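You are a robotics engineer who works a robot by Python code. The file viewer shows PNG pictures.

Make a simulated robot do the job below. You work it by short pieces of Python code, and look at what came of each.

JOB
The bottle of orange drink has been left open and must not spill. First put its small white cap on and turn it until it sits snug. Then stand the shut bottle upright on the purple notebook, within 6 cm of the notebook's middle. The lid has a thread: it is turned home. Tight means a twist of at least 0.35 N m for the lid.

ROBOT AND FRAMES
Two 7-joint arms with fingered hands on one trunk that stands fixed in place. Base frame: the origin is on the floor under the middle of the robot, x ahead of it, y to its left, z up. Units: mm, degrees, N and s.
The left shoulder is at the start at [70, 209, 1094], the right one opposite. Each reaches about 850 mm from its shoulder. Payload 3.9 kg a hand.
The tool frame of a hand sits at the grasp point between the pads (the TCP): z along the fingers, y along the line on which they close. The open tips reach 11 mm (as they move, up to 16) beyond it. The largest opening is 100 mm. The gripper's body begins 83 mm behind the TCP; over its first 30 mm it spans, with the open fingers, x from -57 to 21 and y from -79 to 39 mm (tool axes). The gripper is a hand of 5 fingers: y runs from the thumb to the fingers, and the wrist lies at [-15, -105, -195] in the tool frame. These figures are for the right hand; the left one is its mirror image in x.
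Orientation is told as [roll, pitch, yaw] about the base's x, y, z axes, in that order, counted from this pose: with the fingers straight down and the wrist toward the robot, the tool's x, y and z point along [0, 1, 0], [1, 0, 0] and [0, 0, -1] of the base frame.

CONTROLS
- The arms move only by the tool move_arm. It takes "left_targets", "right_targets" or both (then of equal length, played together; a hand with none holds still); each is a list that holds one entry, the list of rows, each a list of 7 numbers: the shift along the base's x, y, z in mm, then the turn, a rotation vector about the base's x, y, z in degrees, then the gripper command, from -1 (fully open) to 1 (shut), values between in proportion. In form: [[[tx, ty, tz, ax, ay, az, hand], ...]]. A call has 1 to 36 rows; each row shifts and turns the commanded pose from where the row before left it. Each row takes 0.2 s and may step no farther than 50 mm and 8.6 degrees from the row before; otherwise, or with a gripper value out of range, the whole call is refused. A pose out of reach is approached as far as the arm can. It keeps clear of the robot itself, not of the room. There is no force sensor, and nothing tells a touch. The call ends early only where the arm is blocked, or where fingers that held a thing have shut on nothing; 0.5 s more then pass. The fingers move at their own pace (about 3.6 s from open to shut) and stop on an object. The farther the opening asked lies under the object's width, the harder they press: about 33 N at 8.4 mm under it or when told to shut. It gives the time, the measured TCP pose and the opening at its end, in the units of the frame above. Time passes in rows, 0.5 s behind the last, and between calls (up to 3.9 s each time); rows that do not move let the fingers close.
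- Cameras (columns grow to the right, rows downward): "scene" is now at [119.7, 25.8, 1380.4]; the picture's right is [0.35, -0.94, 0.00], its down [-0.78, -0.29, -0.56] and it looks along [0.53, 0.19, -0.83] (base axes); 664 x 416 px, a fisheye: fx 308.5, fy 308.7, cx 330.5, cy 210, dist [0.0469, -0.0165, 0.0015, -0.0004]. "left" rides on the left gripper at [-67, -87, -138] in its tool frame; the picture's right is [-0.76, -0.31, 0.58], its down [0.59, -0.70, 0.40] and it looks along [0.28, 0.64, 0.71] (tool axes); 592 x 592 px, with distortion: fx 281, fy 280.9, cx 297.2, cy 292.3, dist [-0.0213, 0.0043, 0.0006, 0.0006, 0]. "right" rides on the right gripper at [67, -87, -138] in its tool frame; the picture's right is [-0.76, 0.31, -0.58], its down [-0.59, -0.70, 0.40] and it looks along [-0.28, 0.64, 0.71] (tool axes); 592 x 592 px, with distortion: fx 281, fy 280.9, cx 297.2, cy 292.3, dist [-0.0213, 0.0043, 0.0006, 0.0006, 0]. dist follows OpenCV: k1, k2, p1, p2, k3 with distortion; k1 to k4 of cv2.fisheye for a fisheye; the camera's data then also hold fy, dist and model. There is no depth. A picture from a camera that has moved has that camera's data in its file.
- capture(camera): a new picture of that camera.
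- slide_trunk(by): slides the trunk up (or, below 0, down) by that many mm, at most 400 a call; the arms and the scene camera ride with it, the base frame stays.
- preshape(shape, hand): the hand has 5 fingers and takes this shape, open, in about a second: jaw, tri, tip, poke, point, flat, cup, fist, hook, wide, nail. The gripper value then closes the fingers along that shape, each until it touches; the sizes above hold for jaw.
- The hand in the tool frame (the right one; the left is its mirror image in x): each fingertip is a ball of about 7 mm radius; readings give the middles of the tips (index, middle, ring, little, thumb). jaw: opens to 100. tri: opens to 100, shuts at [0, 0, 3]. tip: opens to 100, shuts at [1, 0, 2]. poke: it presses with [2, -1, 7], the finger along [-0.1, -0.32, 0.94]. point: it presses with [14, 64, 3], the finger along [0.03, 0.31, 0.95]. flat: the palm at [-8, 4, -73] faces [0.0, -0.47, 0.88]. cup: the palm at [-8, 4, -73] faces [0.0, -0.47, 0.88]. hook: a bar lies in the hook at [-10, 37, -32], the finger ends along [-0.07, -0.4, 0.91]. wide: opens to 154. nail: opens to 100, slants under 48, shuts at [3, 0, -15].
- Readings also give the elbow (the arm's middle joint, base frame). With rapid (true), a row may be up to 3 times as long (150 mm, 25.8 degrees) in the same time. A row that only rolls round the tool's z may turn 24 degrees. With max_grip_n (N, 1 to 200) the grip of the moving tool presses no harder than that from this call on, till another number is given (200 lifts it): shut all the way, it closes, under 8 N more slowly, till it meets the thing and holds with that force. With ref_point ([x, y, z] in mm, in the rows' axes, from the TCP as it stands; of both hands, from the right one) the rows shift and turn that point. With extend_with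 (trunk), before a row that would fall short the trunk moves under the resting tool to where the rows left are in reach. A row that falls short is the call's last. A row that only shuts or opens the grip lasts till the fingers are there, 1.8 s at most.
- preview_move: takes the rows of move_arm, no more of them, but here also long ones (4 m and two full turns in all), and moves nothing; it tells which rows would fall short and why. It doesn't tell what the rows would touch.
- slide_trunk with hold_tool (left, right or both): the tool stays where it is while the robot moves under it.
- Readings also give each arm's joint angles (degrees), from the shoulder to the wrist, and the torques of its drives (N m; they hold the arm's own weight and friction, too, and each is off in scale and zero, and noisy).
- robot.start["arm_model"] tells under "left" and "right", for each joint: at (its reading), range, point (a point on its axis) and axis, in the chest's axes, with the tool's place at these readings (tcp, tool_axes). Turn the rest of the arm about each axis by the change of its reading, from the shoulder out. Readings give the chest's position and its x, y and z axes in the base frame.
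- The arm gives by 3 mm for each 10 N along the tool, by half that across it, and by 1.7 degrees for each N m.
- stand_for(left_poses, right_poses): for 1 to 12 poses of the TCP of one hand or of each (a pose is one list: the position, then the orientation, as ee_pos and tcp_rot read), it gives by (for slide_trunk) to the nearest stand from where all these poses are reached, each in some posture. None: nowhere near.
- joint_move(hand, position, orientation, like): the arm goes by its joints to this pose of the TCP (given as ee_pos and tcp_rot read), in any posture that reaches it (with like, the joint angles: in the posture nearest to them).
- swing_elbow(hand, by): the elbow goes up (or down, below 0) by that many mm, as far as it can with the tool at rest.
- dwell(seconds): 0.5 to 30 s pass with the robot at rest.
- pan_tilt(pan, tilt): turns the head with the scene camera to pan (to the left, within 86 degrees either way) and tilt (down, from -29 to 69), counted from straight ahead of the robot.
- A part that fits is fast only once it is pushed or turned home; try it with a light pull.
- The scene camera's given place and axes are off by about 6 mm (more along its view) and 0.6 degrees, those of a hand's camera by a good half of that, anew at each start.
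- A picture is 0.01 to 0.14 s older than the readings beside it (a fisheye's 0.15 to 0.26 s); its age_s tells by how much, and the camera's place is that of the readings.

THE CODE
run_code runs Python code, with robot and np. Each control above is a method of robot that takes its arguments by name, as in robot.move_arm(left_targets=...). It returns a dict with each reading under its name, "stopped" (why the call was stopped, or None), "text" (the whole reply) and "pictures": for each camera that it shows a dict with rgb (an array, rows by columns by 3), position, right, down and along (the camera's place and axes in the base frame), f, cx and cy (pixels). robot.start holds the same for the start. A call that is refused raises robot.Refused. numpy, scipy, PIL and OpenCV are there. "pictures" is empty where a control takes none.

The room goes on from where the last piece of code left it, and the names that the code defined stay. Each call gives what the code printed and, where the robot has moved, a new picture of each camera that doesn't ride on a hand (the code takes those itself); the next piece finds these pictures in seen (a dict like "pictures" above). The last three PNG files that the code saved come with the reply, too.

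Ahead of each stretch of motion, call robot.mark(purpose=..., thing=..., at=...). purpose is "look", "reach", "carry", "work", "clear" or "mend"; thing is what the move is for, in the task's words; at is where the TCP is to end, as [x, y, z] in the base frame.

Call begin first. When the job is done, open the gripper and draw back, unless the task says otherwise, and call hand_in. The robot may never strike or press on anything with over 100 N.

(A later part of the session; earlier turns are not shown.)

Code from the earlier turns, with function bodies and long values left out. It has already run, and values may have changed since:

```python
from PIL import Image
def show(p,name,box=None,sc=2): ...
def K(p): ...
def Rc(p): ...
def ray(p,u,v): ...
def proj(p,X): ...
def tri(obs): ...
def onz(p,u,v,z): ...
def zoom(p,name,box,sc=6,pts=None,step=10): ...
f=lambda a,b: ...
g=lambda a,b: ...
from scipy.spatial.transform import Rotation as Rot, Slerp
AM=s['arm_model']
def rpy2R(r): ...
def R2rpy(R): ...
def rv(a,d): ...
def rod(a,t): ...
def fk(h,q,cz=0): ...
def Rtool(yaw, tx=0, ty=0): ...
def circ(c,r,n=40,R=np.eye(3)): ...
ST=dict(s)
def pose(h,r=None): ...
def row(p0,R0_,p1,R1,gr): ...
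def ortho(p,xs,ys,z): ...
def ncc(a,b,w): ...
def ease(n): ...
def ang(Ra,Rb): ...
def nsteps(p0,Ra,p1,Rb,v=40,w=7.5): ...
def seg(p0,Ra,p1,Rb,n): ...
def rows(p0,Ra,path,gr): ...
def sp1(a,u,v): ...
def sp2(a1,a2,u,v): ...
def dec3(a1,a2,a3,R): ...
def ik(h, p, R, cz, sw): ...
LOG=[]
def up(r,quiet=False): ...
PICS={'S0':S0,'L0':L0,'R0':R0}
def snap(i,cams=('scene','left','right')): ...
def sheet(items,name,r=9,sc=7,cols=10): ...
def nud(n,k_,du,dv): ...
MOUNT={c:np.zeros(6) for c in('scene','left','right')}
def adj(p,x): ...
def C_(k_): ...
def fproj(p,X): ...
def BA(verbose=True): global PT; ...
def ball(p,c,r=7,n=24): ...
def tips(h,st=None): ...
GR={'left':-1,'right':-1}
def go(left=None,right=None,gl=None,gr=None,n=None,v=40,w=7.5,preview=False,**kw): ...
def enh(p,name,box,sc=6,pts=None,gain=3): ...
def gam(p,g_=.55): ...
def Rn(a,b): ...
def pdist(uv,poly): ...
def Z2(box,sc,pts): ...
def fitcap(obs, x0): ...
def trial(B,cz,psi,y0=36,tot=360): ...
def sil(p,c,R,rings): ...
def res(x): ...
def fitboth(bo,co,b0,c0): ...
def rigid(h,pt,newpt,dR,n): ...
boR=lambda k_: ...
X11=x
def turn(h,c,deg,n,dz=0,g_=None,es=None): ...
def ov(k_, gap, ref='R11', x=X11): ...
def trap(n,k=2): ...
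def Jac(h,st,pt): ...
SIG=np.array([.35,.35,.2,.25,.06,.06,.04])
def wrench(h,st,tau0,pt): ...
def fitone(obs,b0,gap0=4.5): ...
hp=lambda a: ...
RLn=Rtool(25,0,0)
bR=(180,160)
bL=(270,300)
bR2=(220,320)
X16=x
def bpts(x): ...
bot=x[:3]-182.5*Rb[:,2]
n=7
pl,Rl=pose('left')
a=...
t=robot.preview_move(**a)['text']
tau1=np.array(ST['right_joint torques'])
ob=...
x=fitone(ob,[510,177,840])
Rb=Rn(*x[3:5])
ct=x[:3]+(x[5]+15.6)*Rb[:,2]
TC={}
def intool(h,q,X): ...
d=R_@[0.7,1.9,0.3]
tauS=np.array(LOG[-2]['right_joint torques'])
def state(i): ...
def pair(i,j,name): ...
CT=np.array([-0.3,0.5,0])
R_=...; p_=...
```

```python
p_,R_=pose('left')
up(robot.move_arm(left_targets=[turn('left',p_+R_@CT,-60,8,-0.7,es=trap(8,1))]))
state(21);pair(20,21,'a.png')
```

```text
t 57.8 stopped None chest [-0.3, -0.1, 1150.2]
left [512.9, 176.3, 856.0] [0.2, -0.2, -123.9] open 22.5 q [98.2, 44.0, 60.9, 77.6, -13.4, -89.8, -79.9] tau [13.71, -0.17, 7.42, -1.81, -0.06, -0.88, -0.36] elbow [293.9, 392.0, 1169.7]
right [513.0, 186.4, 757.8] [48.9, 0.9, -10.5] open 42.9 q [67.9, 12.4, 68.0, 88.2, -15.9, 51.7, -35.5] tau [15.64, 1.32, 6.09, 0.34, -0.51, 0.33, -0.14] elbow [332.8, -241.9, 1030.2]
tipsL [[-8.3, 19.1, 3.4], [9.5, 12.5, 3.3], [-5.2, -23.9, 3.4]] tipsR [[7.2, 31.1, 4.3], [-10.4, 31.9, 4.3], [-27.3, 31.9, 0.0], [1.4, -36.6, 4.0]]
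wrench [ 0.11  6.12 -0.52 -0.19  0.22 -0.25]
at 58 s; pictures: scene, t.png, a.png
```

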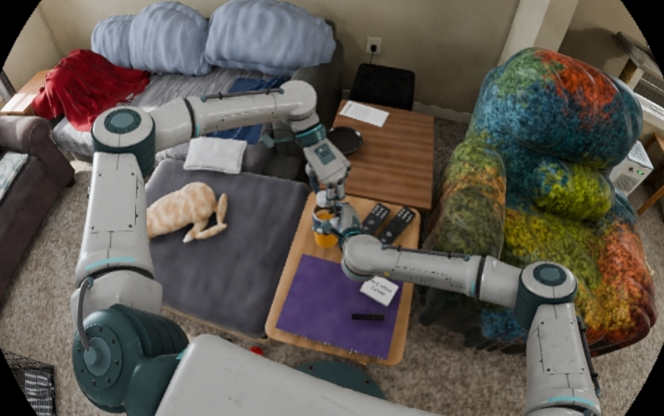

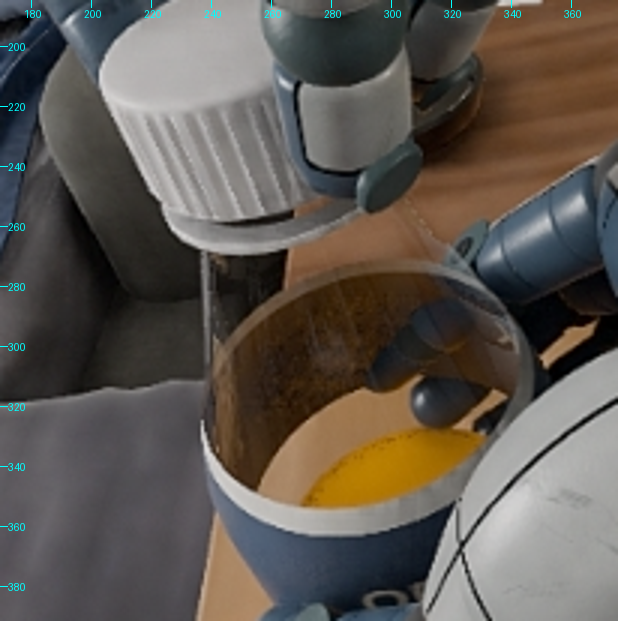

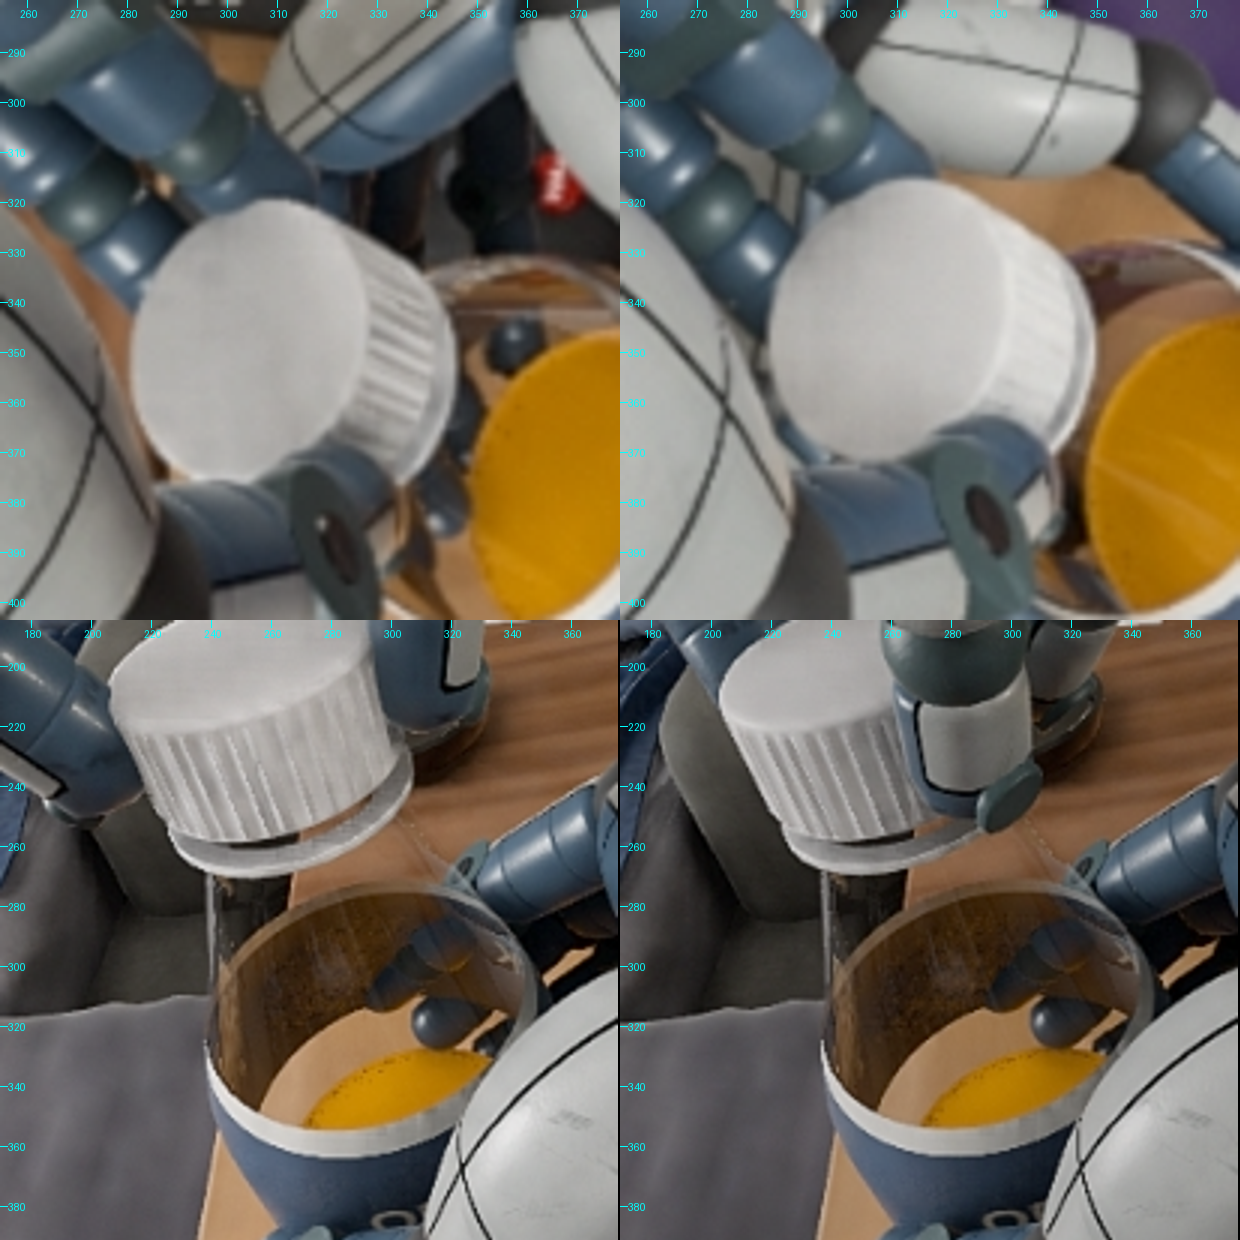

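```python
def linkR(h,q):
    m=AM[h];R=np.eye(3);o=[]
    for i in range(7): R=R@rod(m['A'][i],np.radians(q[i]-m['at'][i]));o.append(R)
    return o
def greg(h,q):
    _,_,P,A=fk(h,q);Rs=linkR(h,q);Y=np.zeros((7,28))
    for j in range(7):
        for i in range(j,7): Y[j,3*i:3*i+3]=np.cross([0,0,9.81],A[j])@Rs[i]
        Y[j,21+j]=1
    return Y
for i,l in enumerate(LOG): print(i,l['time_s'],l['left_opening'],l['left_joint torques'],l['right_joint torques'])
free=[i for i,l in enumerate(LOG) if l['time_s'] not in(15.2,18.3,36.7,42.5,52.9,55.9,57.8)]
Y=np.vstack([greg('left',LOG[i]['left_joint angles'])/SIG[:,None] for i in free]);t=np.concatenate([np.array(LOG[i]['left_joint torques'])/SIG for i in free])
pri=np.r_[[2]*12,[.3]*3,[.1]*3,[.2]*3,SIG*1.5]
th=np.linalg.lstsq(np.vstack([Y,np.diag(1/pri)]),np.r_[t,np.zeros(28)],rcond=None)[0];print('res',((Y@th-t).reshape(-1,7)*SIG).std(0))
def wl(l,t0=None):
    if t0 is None: t0=greg('left',l['left_joint angles'])@th
    pt=fk('left',l['left_joint angles'],l['chest position'][2])[0]-[0,0,4]
    J=Jac('left',l,pt)/SIG[:,None];d=(np.array(l['left_joint torques'])-t0)/SIG
    W=np.vstack([J,np.diag([0,0,0,10,10,0])]);w=np.linalg.lstsq(W,np.r_[d,np.zeros(6)],rcond=None)[0];return w,np.sqrt(np.diag(np.linalg.inv(W.T@W)))
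for l in LOG[-8:]: print(l['time_s'],*wl(l))
```

```text
0 0.9 99.9 [9.93, -2.35, -4.87, -7.16, 0.46, 0.11, -0.07] [11.42, -4.55, 7.05, -4.08, -0.55, -0.56, 0.13]
1 4.2 99.9 [19.56, -0.88, 5.85, -5.84, -0.06, 0.47, -0.09] [11.2, -4.76, 7.09, -4.19, -0.57, -0.54, 0.14]
2 7.2 99.9 [18.88, -0.38, 5.77, -5.39, -0.17, 0.59, -0.06] [21.97, -0.64, 7.51, -2.9, -0.24, -0.9, 0.02]
3 11.4 99.9 [18.67, -0.33, 5.59, -4.84, -0.26, 0.62, -0.05] [21.22, -0.54, 7.49, -3.05, -0.35, -1.01, 0.13]
4 13.1 49.6 [19.99, 0.09, 4.0, -5.52, -0.3, 0.64, -0.01] [21.15, 0.17, 7.84, -2.96, -0.26, -0.95, 0.07]
5 15.2 49.6 [17.8, -0.83, 3.76, -5.56, -0.09, 0.31, -0.09] [21.4, 0.11, 7.66, -3.0, -0.31, -0.94, 0.1]
6 18.3 29.7 [16.15, -0.79, 2.46, -3.75, 0.12, -0.1, -0.07] [21.49, -0.11, 7.79, -2.98, -0.27, -0.96, 0.08]
7 20.5 30.7 [18.4, -1.44, 5.22, -6.41, -0.24, 0.36, -0.1] [23.51, 0.66, 4.73, -2.36, -0.23, -1.06, 0.09]
8 21.5 30.7 [18.78, -1.49, 4.89, -6.14, -0.33, 0.45, -0.05] [23.57, 0.44, 4.65, -2.1, -0.19, -1.02, 0.1]
9 23.2 30.7 [19.04, -1.22, 4.84, -6.26, -0.35, 0.45, -0.07] [23.25, -0.25, 4.62, -1.87, -0.08, -0.85, 0.05]
10 28.7 28.0 [19.61, -0.96, 5.38, -6.46, -0.27, 0.36, -0.12] [25.95, 0.39, 5.52, -2.57, -0.09, -1.33, 0.14]
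11 32.3 24.7 [9.89, -4.97, 6.95, -3.65, -0.62, -0.25, -0.08] [17.22, -1.53, 9.01, 3.06, -1.02, -0.31, 0.11]
12 33.9 25.2 [10.32, -3.2, 6.75, -2.93, -0.7, -0.43, -0.04] [16.4, -2.08, 8.94, 2.57, -1.06, -0.38, 0.17]
13 35.4 25.2 [11.0, -2.42, 6.27, -3.11, -0.68, -0.39, -0.05] [16.41, -1.38, 9.06, 2.71, -1.04, -0.45, 0.19]
14 36.7 25.3 [10.06, -2.33, 5.34, -2.21, -0.28, -0.22, -0.12] [17.73, -2.65, 10.8, 3.33, -1.55, -0.56, 0.28]
15 42.5 19.0 [15.84, -2.12, 8.28, -4.35, 0.15, 0.87, -0.36] [18.18, -6.91, 10.88, 7.84, -2.19, -2.16, -0.41]
16 43.9 61.0 [16.92, -0.27, 8.13, -2.14, 0.55, 0.05, -0.07] [16.91, -2.18, 8.72, 2.34, -1.06, -0.25, 0.13]
17 49.1 58.6 [11.78, -2.73, 7.97, -2.85, -0.54, -0.42, -0.08] [17.59, -2.31, 9.13, 1.99, -0.91, -0.45, 0.2]
18 50.8 52.4 [11.94, -2.36, 7.69, -2.17, -0.7, -0.4, -0.02] [15.68, -1.85, 6.77, 1.65, -0.45, -0.21, 0.05]
19 52.9 23.0 [11.47, -2.59, 7.65, -1.43, -0.4, -0.16, -0.07] [15.06, -2.13, 6.7, 1.15, -0.5, 0.0, 0.06]
20 55.9 21.9 [11.29, -3.06, 8.86, -2.7, -0.1, 0.09, -0.22] [14.39, -0.3, 5.73, 0.5, -0.38, 0.34, -0.07]
21 57.8 22.5 [13.71, -0.17, 7.42, -1.81, -0.06, -0.88, -0.36] [15.64, 1.32, 6.09, 0.34, -0.51, 0.33, -0.14]
res [0.47 0.27 0.2  0.33 0.07 0.06 0.03]
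36.7 [-1.2   0.45 -2.11 -0.07 -0.02 -0.03] [0.74 0.54 0.89 0.09 0.09 0.08]
42.5 [ 7.34 -3.22 -5.54  0.03  0.05  0.06] [0.63 0.42 0.53 0.07 0.1  0.06]
43.9 [-0.24 -0.14  0.31  0.04 -0.07 -0.02] [0.63 0.41 0.53 0.07 0.1  0.06]
49.1 [-0.61  0.34  0.72  0.    0.03  0.02] [0.64 0.48 0.72 0.09 0.09 0.07]
50.8 [ 0.02  0.01  0.28 -0.01 -0.06 -0.  ] [0.65 0.48 0.76 0.09 0.09 0.07]
52.9 [-1.62 -0.67  0.17 -0.02 -0.03 -0.02] [0.65 0.48 0.76 0.09 0.09 0.07]
55.9 [ 0.12  3.59  0.1   0.01  0.01 -0.09] [0.62 0.56 0.67 0.09 0.1  0.08]
57.8 [-1.59  3.23 -1.49 -0.03 -0.02 -0.43] [0.55 0.42 0.51 0.08 0.1  0.06]
at 58 s; pictures: none, as the robot has not moved
```

```python
p_,R_=pose('left')
rw=[[0.3,-0.6,0,0,0,0,1],[0,0,0,0,0,0,1]]+turn('left',p_+R_@[-2,1,0],-15,4,-0.1,es=trap(4,1))
up(robot.move_arm(left_targets=[rw],max_grip_n=24))
state(22);print(wl(ST));pair(21,22,'a.png')
```

```text
t 59.6 stopped None chest [-0.5, 0.3, 1150.1]
left [509.9, 173.8, 857.2] [0.3, -0.3, -140.1] open 0.0 q [97.1, 38.0, 61.3, 72.0, -9.7, -101.9, -86.8] tau [16.59, 1.68, 7.02, -6.35, -1.25, -0.55, -0.12] elbow [314.0, 368.7, 1166.7]
right [515.5, 188.0, 757.1] [48.2, 1.6, -10.0] open 43.2 q [68.8, 12.1, 67.9, 87.7, -13.1, 50.2, -36.6] tau [12.6, 0.35, 3.4, 2.44, -0.03, 0.33, -0.23] elbow [333.5, -244.6, 1036.9]
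tipsL [[-8.2, 1.1, 0.8], [6.3, 6.7, 5.6], [5.5, 1.6, -3.5]] tipsR [[7.9, 31.4, 3.8], [-10.4, 32.4, 3.8], [-27.8, 32.6, 1.6], [1.4, -36.6, 4.0]]
wrench [ 7.84  8.1   1.17 -0.15  0.73  0.38]
(array([ 6.09,  7.6 , -1.26, -0.03,  0.07, -0.01]), array([0.56, 0.41, 0.51, 0.08, 0.1 , 0.06]))
at 60 s; pictures: scene, t.png, a.png
```

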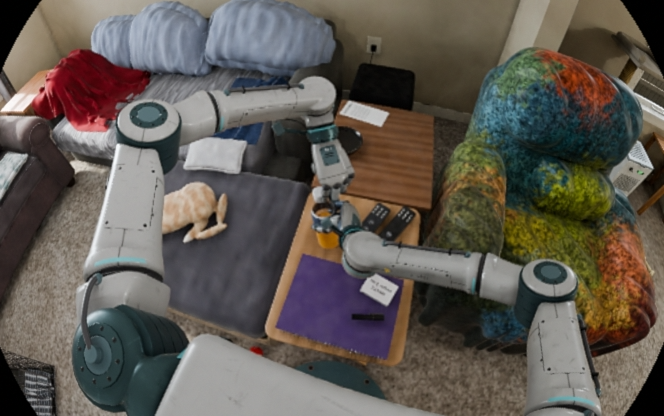

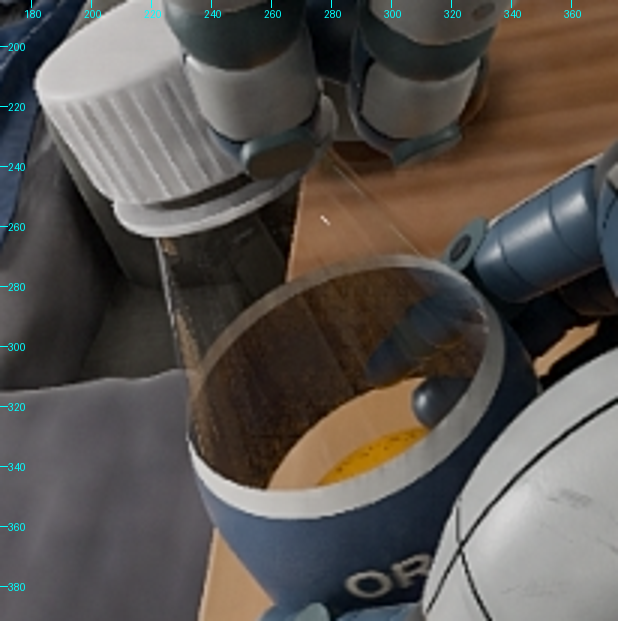

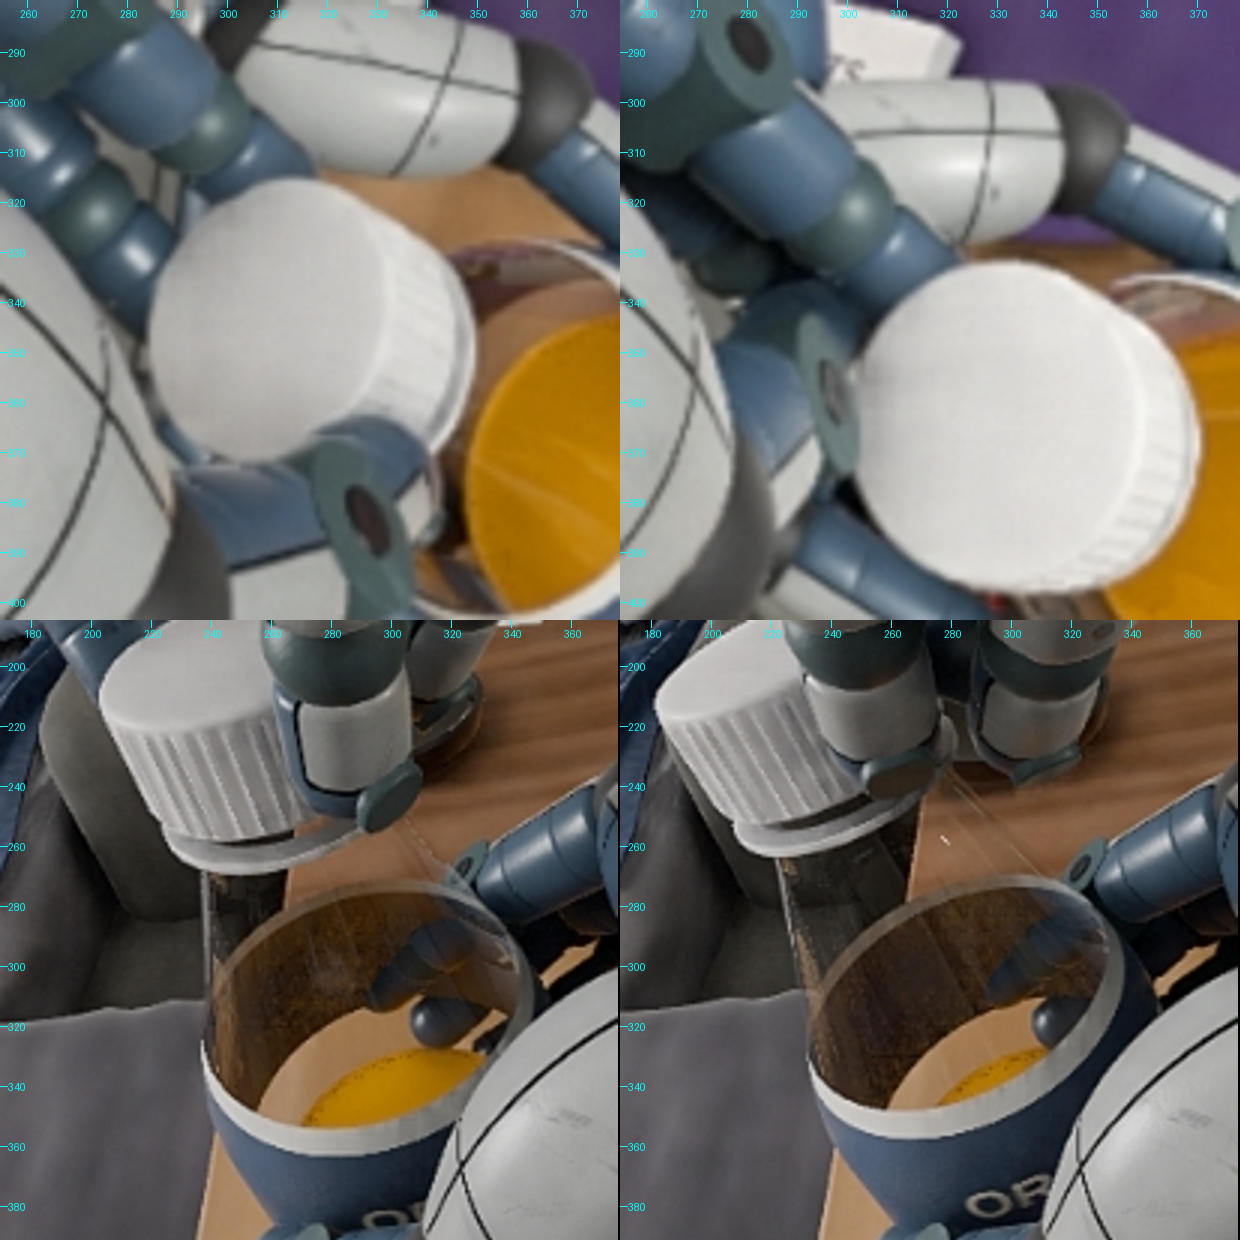

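```python
p_,R_=pose('left');cp=onz(C_('L22'),330,365,857);print(cp,R_.T@(cp-p_))
d=p_-cp;d[2]=0;d/=np.linalg.norm(d)
robot.mark(purpose='mend',thing='small white cap',at=[511,178,886])
z=np.array([0,0,1.])
rw=[[*(4*d),0,0,0,1],[*(6*d),0,0,0,1],[*(6*d+2*z),0,0,0,1],[*(3*d+7*z),0,0,0,1],[*(10*z),0,0,0,0.6],[*(-3*d+7*z),0,0,0,0.2],[*(-7*d+3*z),0,0,0,-0.1],[*(-7*d),0,0,0,-0.1]]
GR['left']=-0.1
up(robot.move_arm(left_targets=[rw],max_grip_n=18))
```

```text
[519.  194.1 857. ] [ -9.74 -20.     0.04]
t 61.7 stopped None chest [-0.3, -0.5, 1149.1]
left [510.9, 175.2, 884.2] [0.0, 0.0, -140.0] open 54.4 q [99.9, 39.1, 62.3, 73.5, -8.2, -105.2, -83.1] tau [15.86, -1.59, 8.77, -1.69, 0.67, 0.11, -0.02] elbow [307.3, 366.7, 1176.4]
right [513.6, 184.0, 758.7] [48.9, 1.4, -9.9] open 43.5 q [68.4, 13.0, 68.0, 88.6, -14.6, 50.3, -35.8] tau [14.3, -1.57, 6.3, 0.67, -0.6, -0.08, -0.02] elbow [332.9, -248.8, 1032.3]
at 62 s; pictures: scene
```

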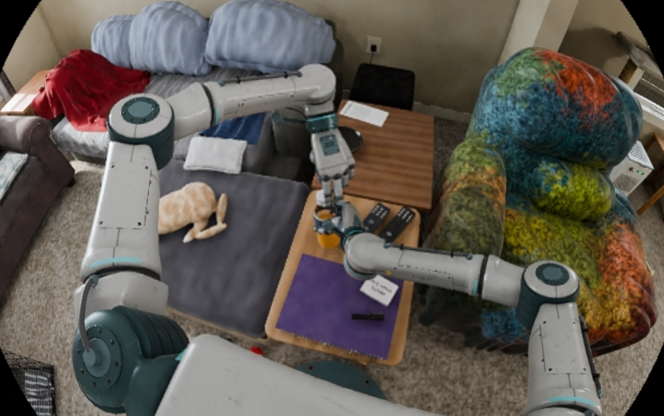

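```python
state(23);print(wl(ST))
zoom(gam(C_('R23'),.8),'b.png',(170,150,320,300),6,None)
zoom(C_('L23'),'a.png',(270,290,440,450),6,None)
zoom(gam(C_('R23'),.9),'c.png',(220,320,390,470),5,None)
```

```text
tipsL [[-8.9, 35.2, 3.6], [9.3, 34.0, 3.6], [-0.3, -35.0, 2.8]] tipsR [[7.3, 30.1, 4.1], [-10.0, 31.4, 3.8], [-27.1, 34.0, 0.9], [1.0, -35.4, 4.2]]
wrench [-1.82 -2.54  4.63 -0.26  0.6   0.23]
(array([-0.53, -0.59, -0.04,  0.11, -0.04, -0.01]), array([0.57, 0.41, 0.51, 0.08, 0.1 , 0.06]))
at 62 s; pictures: b.png, a.png, c.png
```

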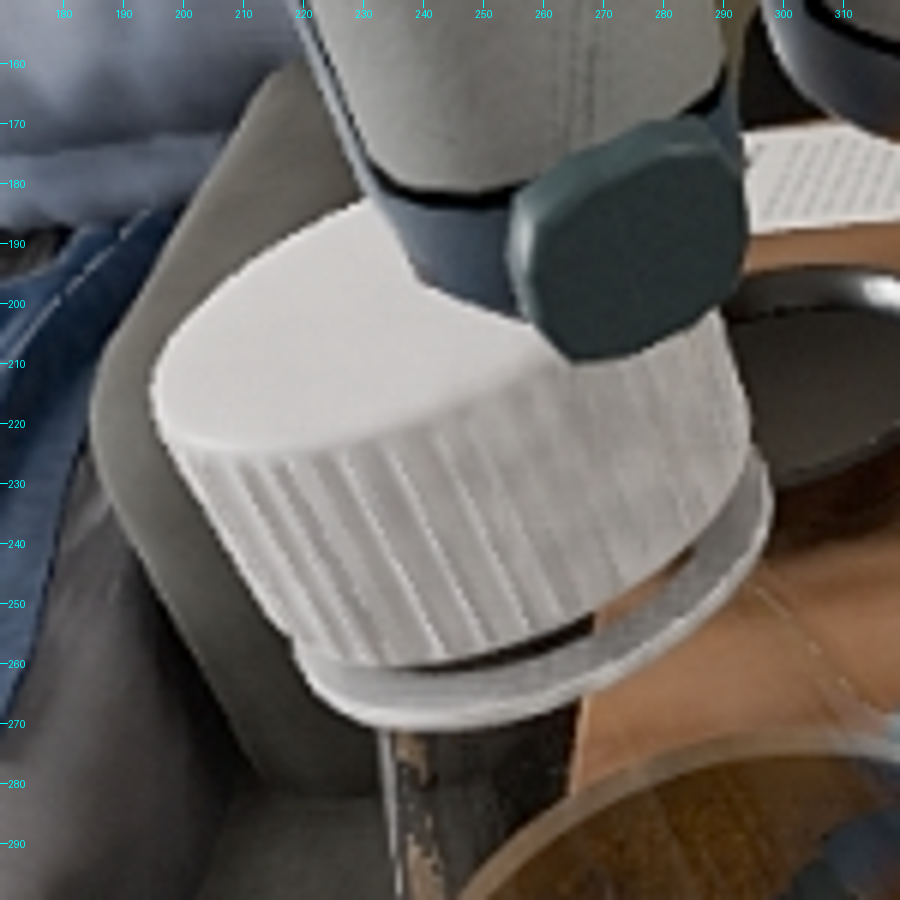

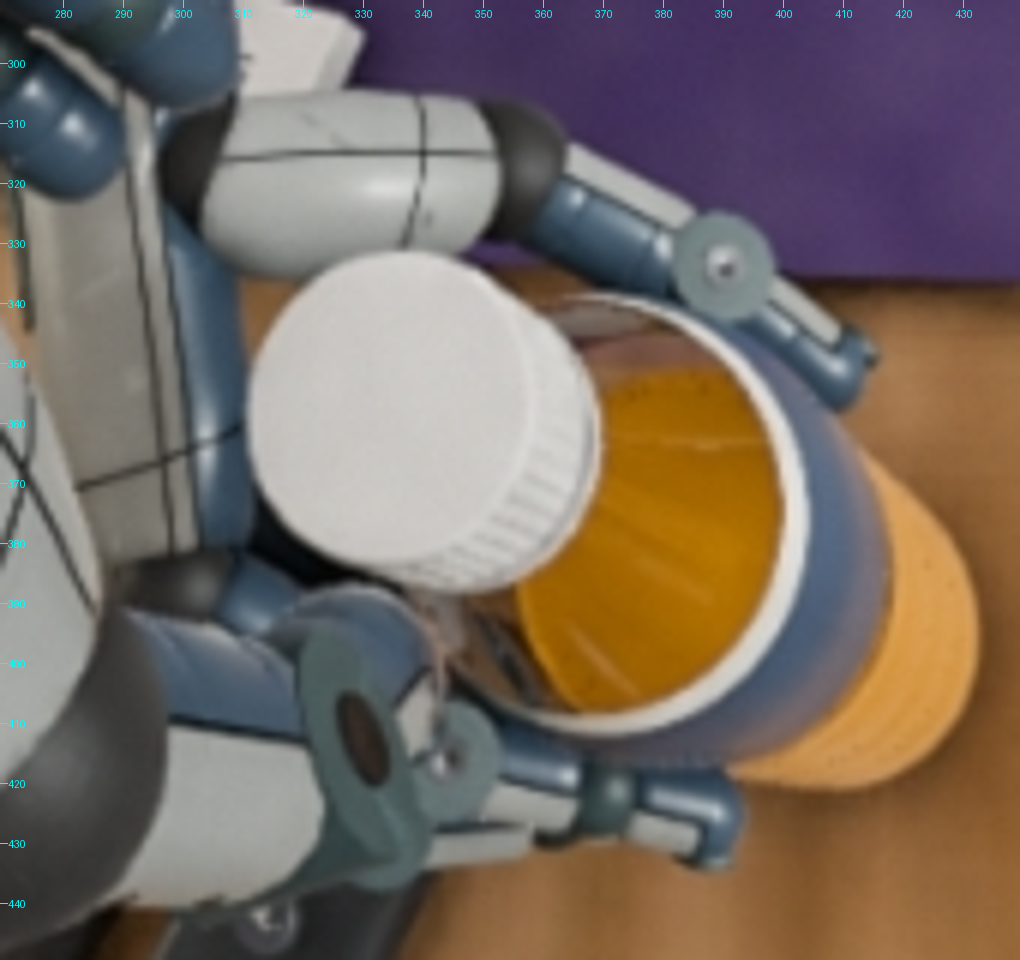

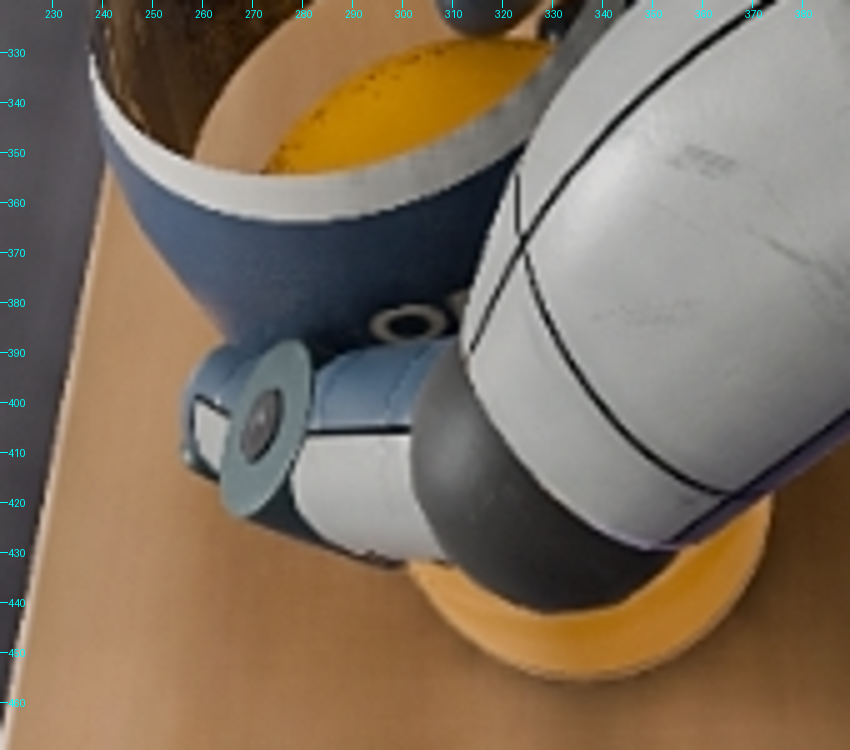

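```python
bR=(170,150);bL=(270,290);bR2=(220,320)
ob=[('R23','sil',Z2(bR,6,[(350,204),(260,255),(185,322),(151,390),(170,450),(225,545),(275,620),(340,660),(400,666),(480,651),(560,622),(630,587),(690,545),(735,485),(749,430),(730,340)])),
('R23','ring',Z2(bR,6,[(298,675),(335,715),(420,731),(520,716),(620,675),(710,612),(762,552),(773,505)])),
('R23','lab',Z2(bR2,5,[(105,115),(160,183),(240,217),(310,222),(410,203),(500,158)])),('R23','bot',Z2(bR2,5,[(415,580),(460,640),(520,671),(585,680),(670,659),(735,602),(768,525)])),
('L23','top',Z2(bL,6,[(247,420),(265,340),(320,277),(400,250),(465,265),(515,320),(535,400),(515,485),(455,548),(390,567),(320,548),(268,495)])),
('L23','ring',Z2(bL,6,[(585,365),(602,430),(588,505)])),
('L23','lab',Z2(bL,6,[(680,305),(760,375),(805,480),(797,585),(740,680),(650,728),(560,727)])),
('L23','bot',Z2(bL,6,[(968,570),(980,640),(958,720),(900,777),(835,791)]))]
x=fitone(ob,[512,182,840],3);X23=x
Rb=Rn(*x[3:5]);print('bottom',x[:3]-182.5*Rb[:,2]);ct=x[:3]+(x[5]+15.6)*Rb[:,2];print(ct)
p_,R_=pose('left');print('cap in left tool',R_.T@(ct-p_),'via camera',intool('left',adj(C_('L23'),x[6:12]),ct));print((tips('right')-x[:3])@Rb)
```

```text
ring [510.71 180.77 841.45] tilt [-4.06  0.46] gap 3.08 rms 0.63 cams [ 0.5   0.35  0.79  0.06  0.09 -0.1   0.01 -0.38 -1.97  0.16  0.03 -0.08]
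bottom [509.23 167.86 659.41]
[510.86 182.09 860.09]
cap in left tool [-5.31 -4.4  24.11] via camera [-5.7  -3.2  24.07]
[[  34.61   11.5   -79.79]
 [  33.69    0.84  -93.45]
 [  33.78  -11.97 -105.43]
 [  22.3   -29.93 -110.66]
 [ -30.68   19.    -83.01]]
at 62 s; pictures: none, as the robot has not moved
```

```python
x=X23;Rb=Rn(*x[3:5]);bot=x[:3]-182.5*Rb[:,2];n=7
pl,Rl=pose('left');nb=np.array([bot[0],bot[1]+0.5,657.3]);tl=np.r_[nb[:2],857.]-Rl@[0.8,0.5,0]
robot.mark(purpose='mend',thing='small white cap',at=tl.tolist())
a=dict(left_targets=[rows(pl,Rl,seg(pl,Rl,tl,Rl,n),-0.05)],right_targets=[rigid('right',bot,nb,Rb.T,n)]);GR['left']=-0.05
t=robot.preview_move(**a)['text'];print(t[:150])
if t.startswith('every'):
    up(robot.move_arm(**a));state(24);print(wl(ST))
    zoom(gam(C_('R24'),.8),'b.png',(170,150,320,300),6,None)
    zoom(C_('L24'),'a.png',(270,290,440,450),6,None)
    zoom(gam(C_('R24'),.9),'c.png',(220,320,390,470),5,None)
```

```text
every row is in reach
left fingertips at the last pose, as now bent (base frame): [[477.0, 155.0, 853.0], [490.0, 142.0, 853.0], [538.0, 162.0, 897.0]
t 63.5 stopped None chest [-0.1, -0.6, 1149.1]
left [510.1, 169.7, 858.0] [-0.1, 0.1, -140.0] open 53.7 q [97.2, 37.9, 61.8, 72.7, -10.5, -101.7, -85.7] tau [16.13, -0.69, 8.79, -1.65, 0.64, 0.05, -0.06] elbow [312.3, 368.8, 1165.0]
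right [512.5, 178.0, 757.4] [52.7, 1.5, -9.9] open 43.5 q [65.5, 15.7, 69.5, 89.2, -21.0, 47.9, -30.5] tau [13.2, -1.8, 5.67, 1.98, -0.49, -0.27, 0.0] elbow [327.3, -262.1, 1024.6]
tipsL [[-9.6, 33.4, 3.6], [7.8, 32.9, 4.5], [0.3, -33.9, 2.9]] tipsR [[6.4, 30.4, 4.2], [-10.0, 31.4, 3.8], [-27.1, 34.0, 0.9], [1.0, -35.4, 4.2]]
wrench [ 2.35  0.    3.3  -0.48  0.69  0.28]
(array([-0.28, -0.06,  0.65,  0.05, -0.06, -0.01]), array([0.56, 0.41, 0.51, 0.08, 0.1 , 0.06]))
at 64 s; pictures: scene, b.png, a.png, c.png
```

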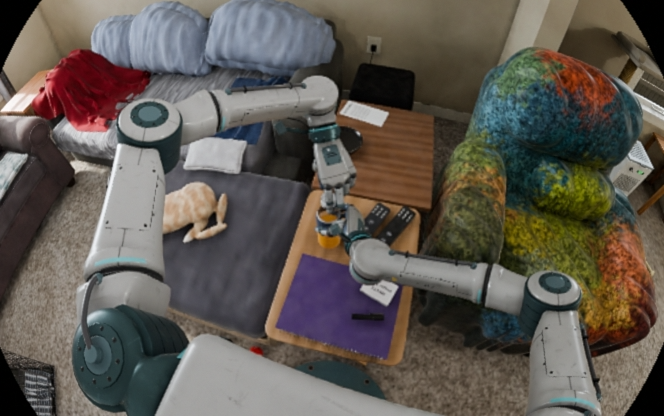

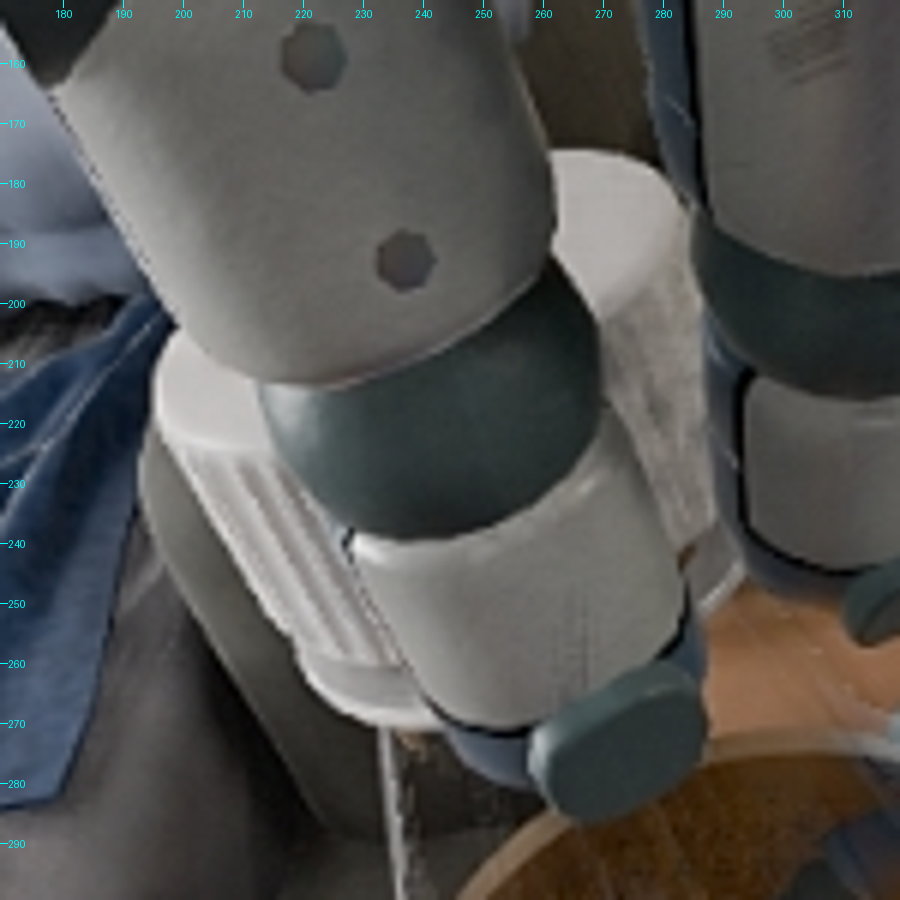

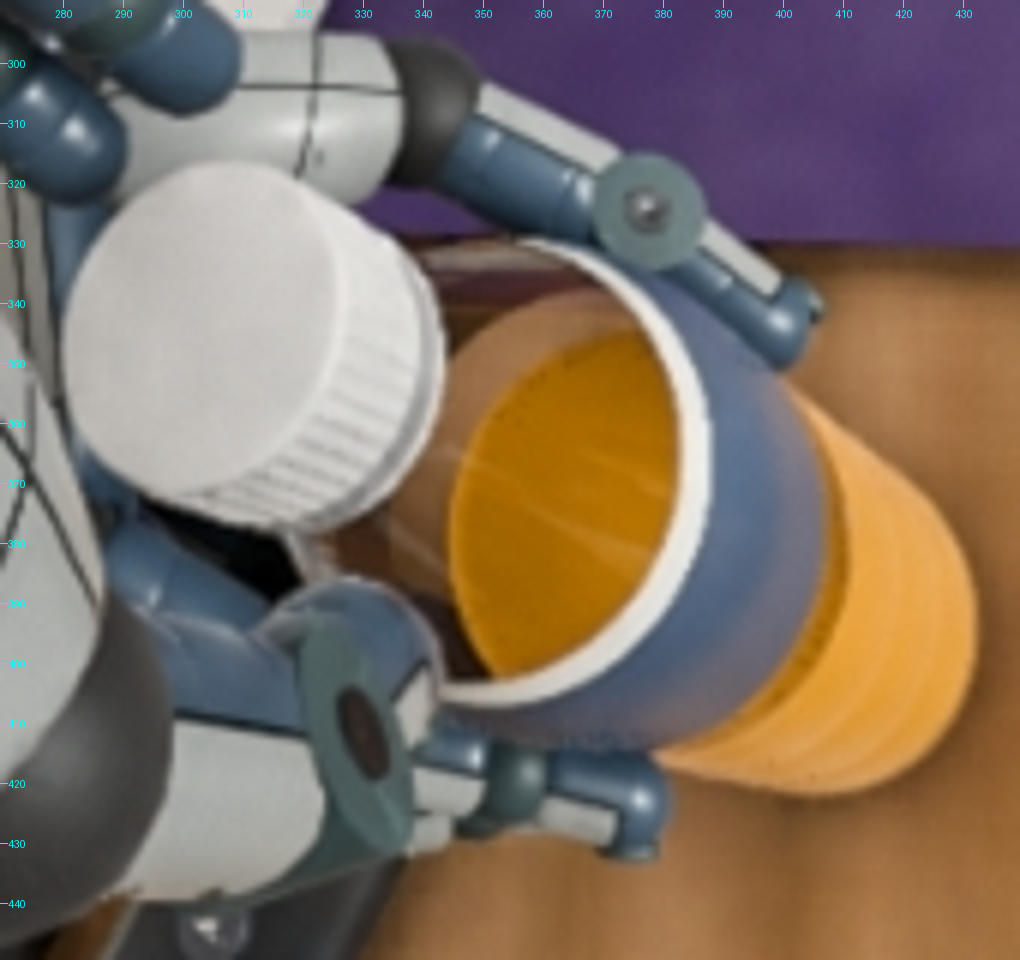

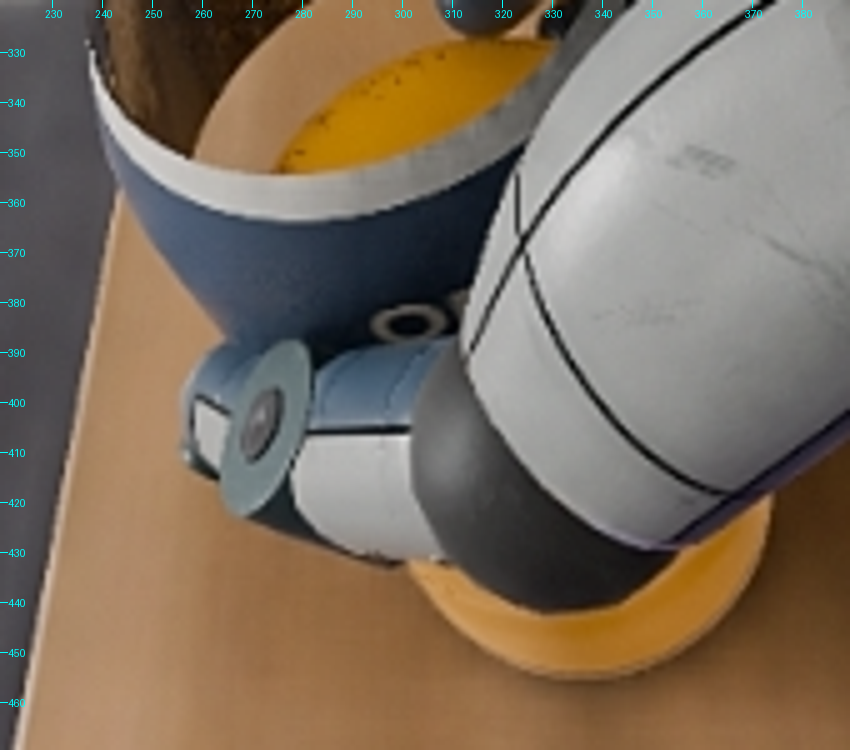

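```python
p_,R_=pose('left');cp=onz(C_('L24'),303,344,858.3);ci=intool('left',C_('L24'),cp);print(ci,R_.T@(cp-p_))
d=R_@np.clip([ci[0]-0.8,ci[1]+0.3,1.5],-4,4);GR['left']=1
robot.mark(purpose='work',thing='small white cap',at=(p_+d).tolist())
up(robot.move_arm(left_targets=[[[*d,0,0,0,-0.05],[0,0,0,0,0,0,1]]],max_grip_n=20));state(25);print(wl(ST)[0])
T=np.array(ST['left_fingertips'])
if 18<ST['left_opening']<36 and abs(T[4,0])<3 and abs(T[0,1]-T[1,1])<4:
    p_,R_=pose('left')
    up(robot.move_arm(left_targets=[turn('left',p_+R_@[0.5,-0.5,0],-18,4,-0.1,es=trap(4,1))]))
    state(26);print(wl(ST));pair(25,26,'a.png')
else: pair(24,25,'a.png')
```

```text
[-0.33  2.46  0.01] [ 0.4   2.95 -0.31]
t 65.7 stopped None chest [-0.1, -0.4, 1149.1]
left [507.2, 169.6, 857.4] [0.0, 0.0, -140.0] open 22.4 q [97.2, 38.3, 61.7, 73.5, -10.8, -101.1, -85.8] tau [16.25, -0.49, 8.64, -2.11, 0.42, -0.02, -0.04] elbow [311.5, 368.2, 1166.6]
right [512.9, 178.1, 757.1] [53.1, 1.6, -10.0] open 43.5 q [65.3, 15.8, 69.7, 89.1, -21.5, 47.7, -30.1] tau [13.19, -1.47, 5.88, 1.58, -0.39, -0.23, 0.06] elbow [324.4, -260.2, 1019.8]
tipsL [[-9.3, 17.3, 3.9], [9.5, 17.8, 3.4], [0.4, -23.1, 2.6]] tipsR [[6.4, 30.4, 4.2], [-10.0, 31.4, 3.8], [-27.1, 34.0, 0.9], [-0.1, -35.5, 4.1]]
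wrench [ 1.02 -0.23  3.64 -0.5   0.49  0.15]
[ 0.41  0.83  0.62  0.06 -0.05  0.  ]
t 67.0 stopped None chest [-0.0, -0.3, 1149.1]
left [507.4, 169.2, 857.1] [0.3, -0.2, -157.5] open 21.8 q [96.5, 32.6, 61.6, 69.0, -8.6, -112.6, -93.5] tau [16.67, -0.69, 8.11, -1.59, 0.39, -0.33, -0.14] elbow [328.6, 342.8, 1166.2]
right [512.9, 178.8, 757.6] [53.1, 1.2, -10.4] open 43.5 q [65.1, 15.6, 69.7, 89.1, -22.0, 48.4, -30.1] tau [13.12, -2.05, 5.91, 1.65, -0.36, -0.13, 0.04] elbow [321.0, -259.4, 1018.8]
tipsL [[-9.3, 17.3, 3.9], [8.6, 16.0, 3.7], [-5.2, -22.6, 2.5]] tipsR [[6.1, 30.8, 4.5], [-11.5, 31.8, 4.3], [-26.6, 33.5, 1.3], [-0.1, -35.5, 4.1]]
wrench [ 1.11 -1.98  3.98 -0.25  0.55  0.49]
(array([-0.87,  0.45,  0.91,  0.09, -0.07, -0.2 ]), array([0.57, 0.4 , 0.53, 0.08, 0.1 , 0.05]))
at 67 s; pictures: scene, t.png, a.png
```

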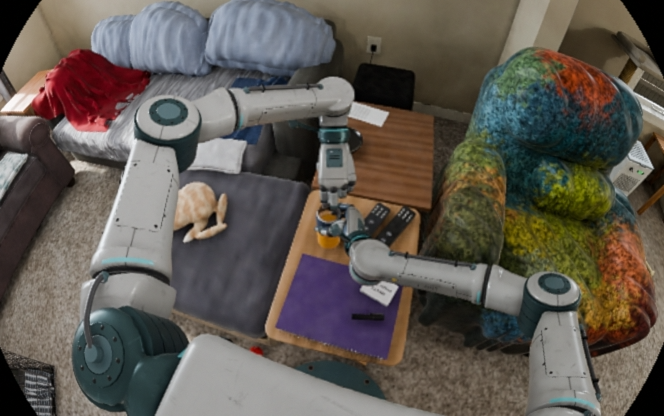

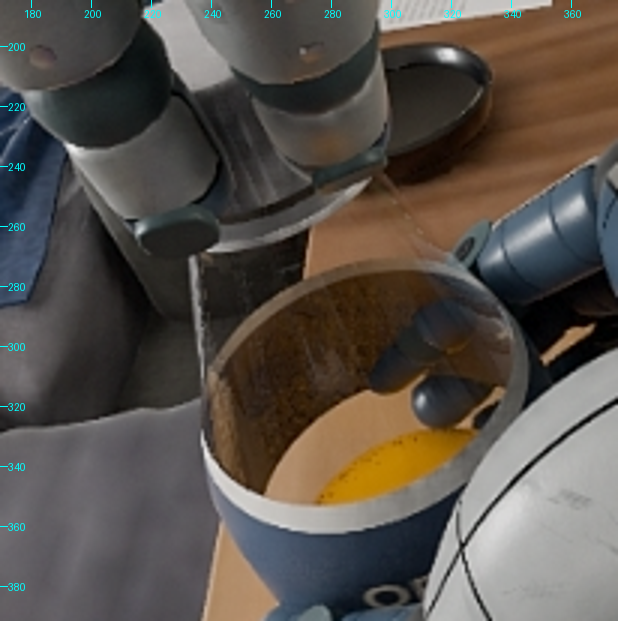

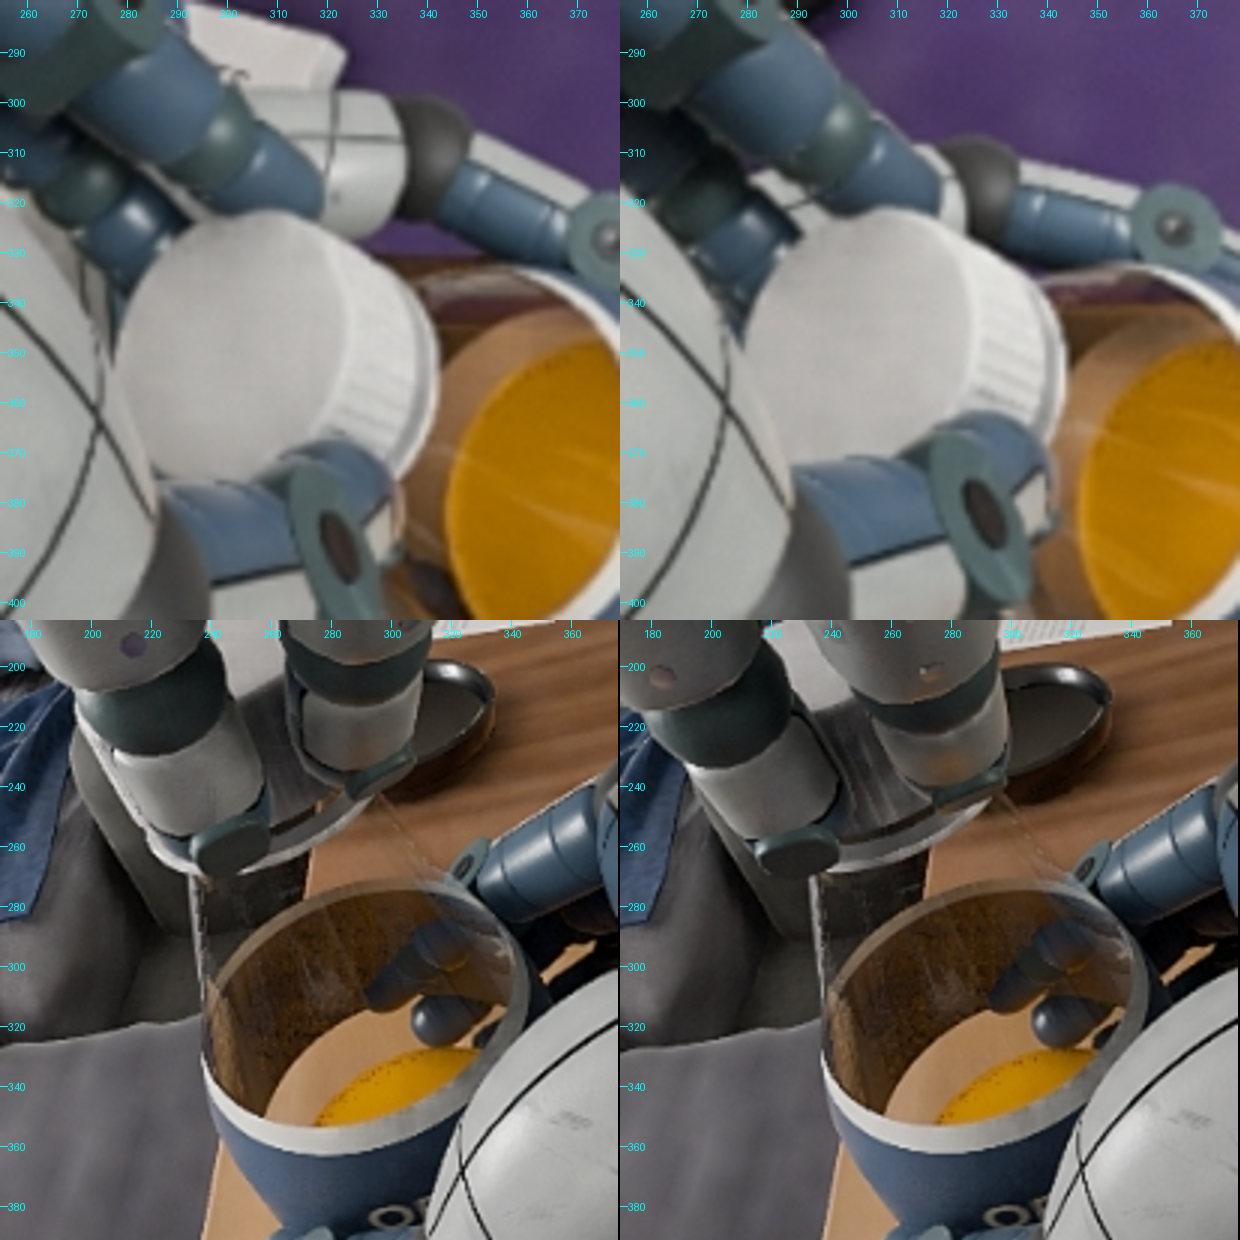

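```python
p_,R_=pose('left')
up(robot.move_arm(left_targets=[turn('left',p_+R_@[0.5,-0.5,0],-15,3,-0.1,es=trap(3,1))]))
state(27);print(wl(ST));pair(26,27,'a.png')
```

```text
t 68.1 stopped None chest [-0.5, -0.1, 1150.7]
left [507.3, 169.1, 857.2] [0.2, 0.1, -172.1] open 21.5 q [95.2, 29.1, 63.1, 67.2, -9.8, -121.2, -98.9] tau [16.55, -0.62, 7.17, -1.15, 0.14, -0.76, -0.28] elbow [336.3, 325.8, 1163.6]
right [513.1, 179.2, 757.3] [53.0, 1.1, -10.8] open 43.5 q [64.7, 15.3, 69.7, 88.7, -22.7, 49.3, -30.0] tau [13.77, -1.66, 5.64, 1.51, -0.26, -0.15, 0.01] elbow [325.3, -258.9, 1017.3]
tipsL [[-7.8, 17.1, 3.6], [8.8, 15.2, 4.4], [-8.6, -22.6, 3.5]] tipsR [[6.1, 30.8, 4.5], [-11.5, 31.8, 4.3], [-26.3, 33.5, 0.1], [2.0, -35.2, 4.1]]
wrench [ 0.87 -0.59  3.26 -0.17  0.29  0.23]
(array([-2.12,  1.3 ,  0.32,  0.1 , -0.07, -0.44]), array([0.59, 0.4 , 0.54, 0.08, 0.1 , 0.05]))
at 68 s; pictures: scene, t.png, a.png
```

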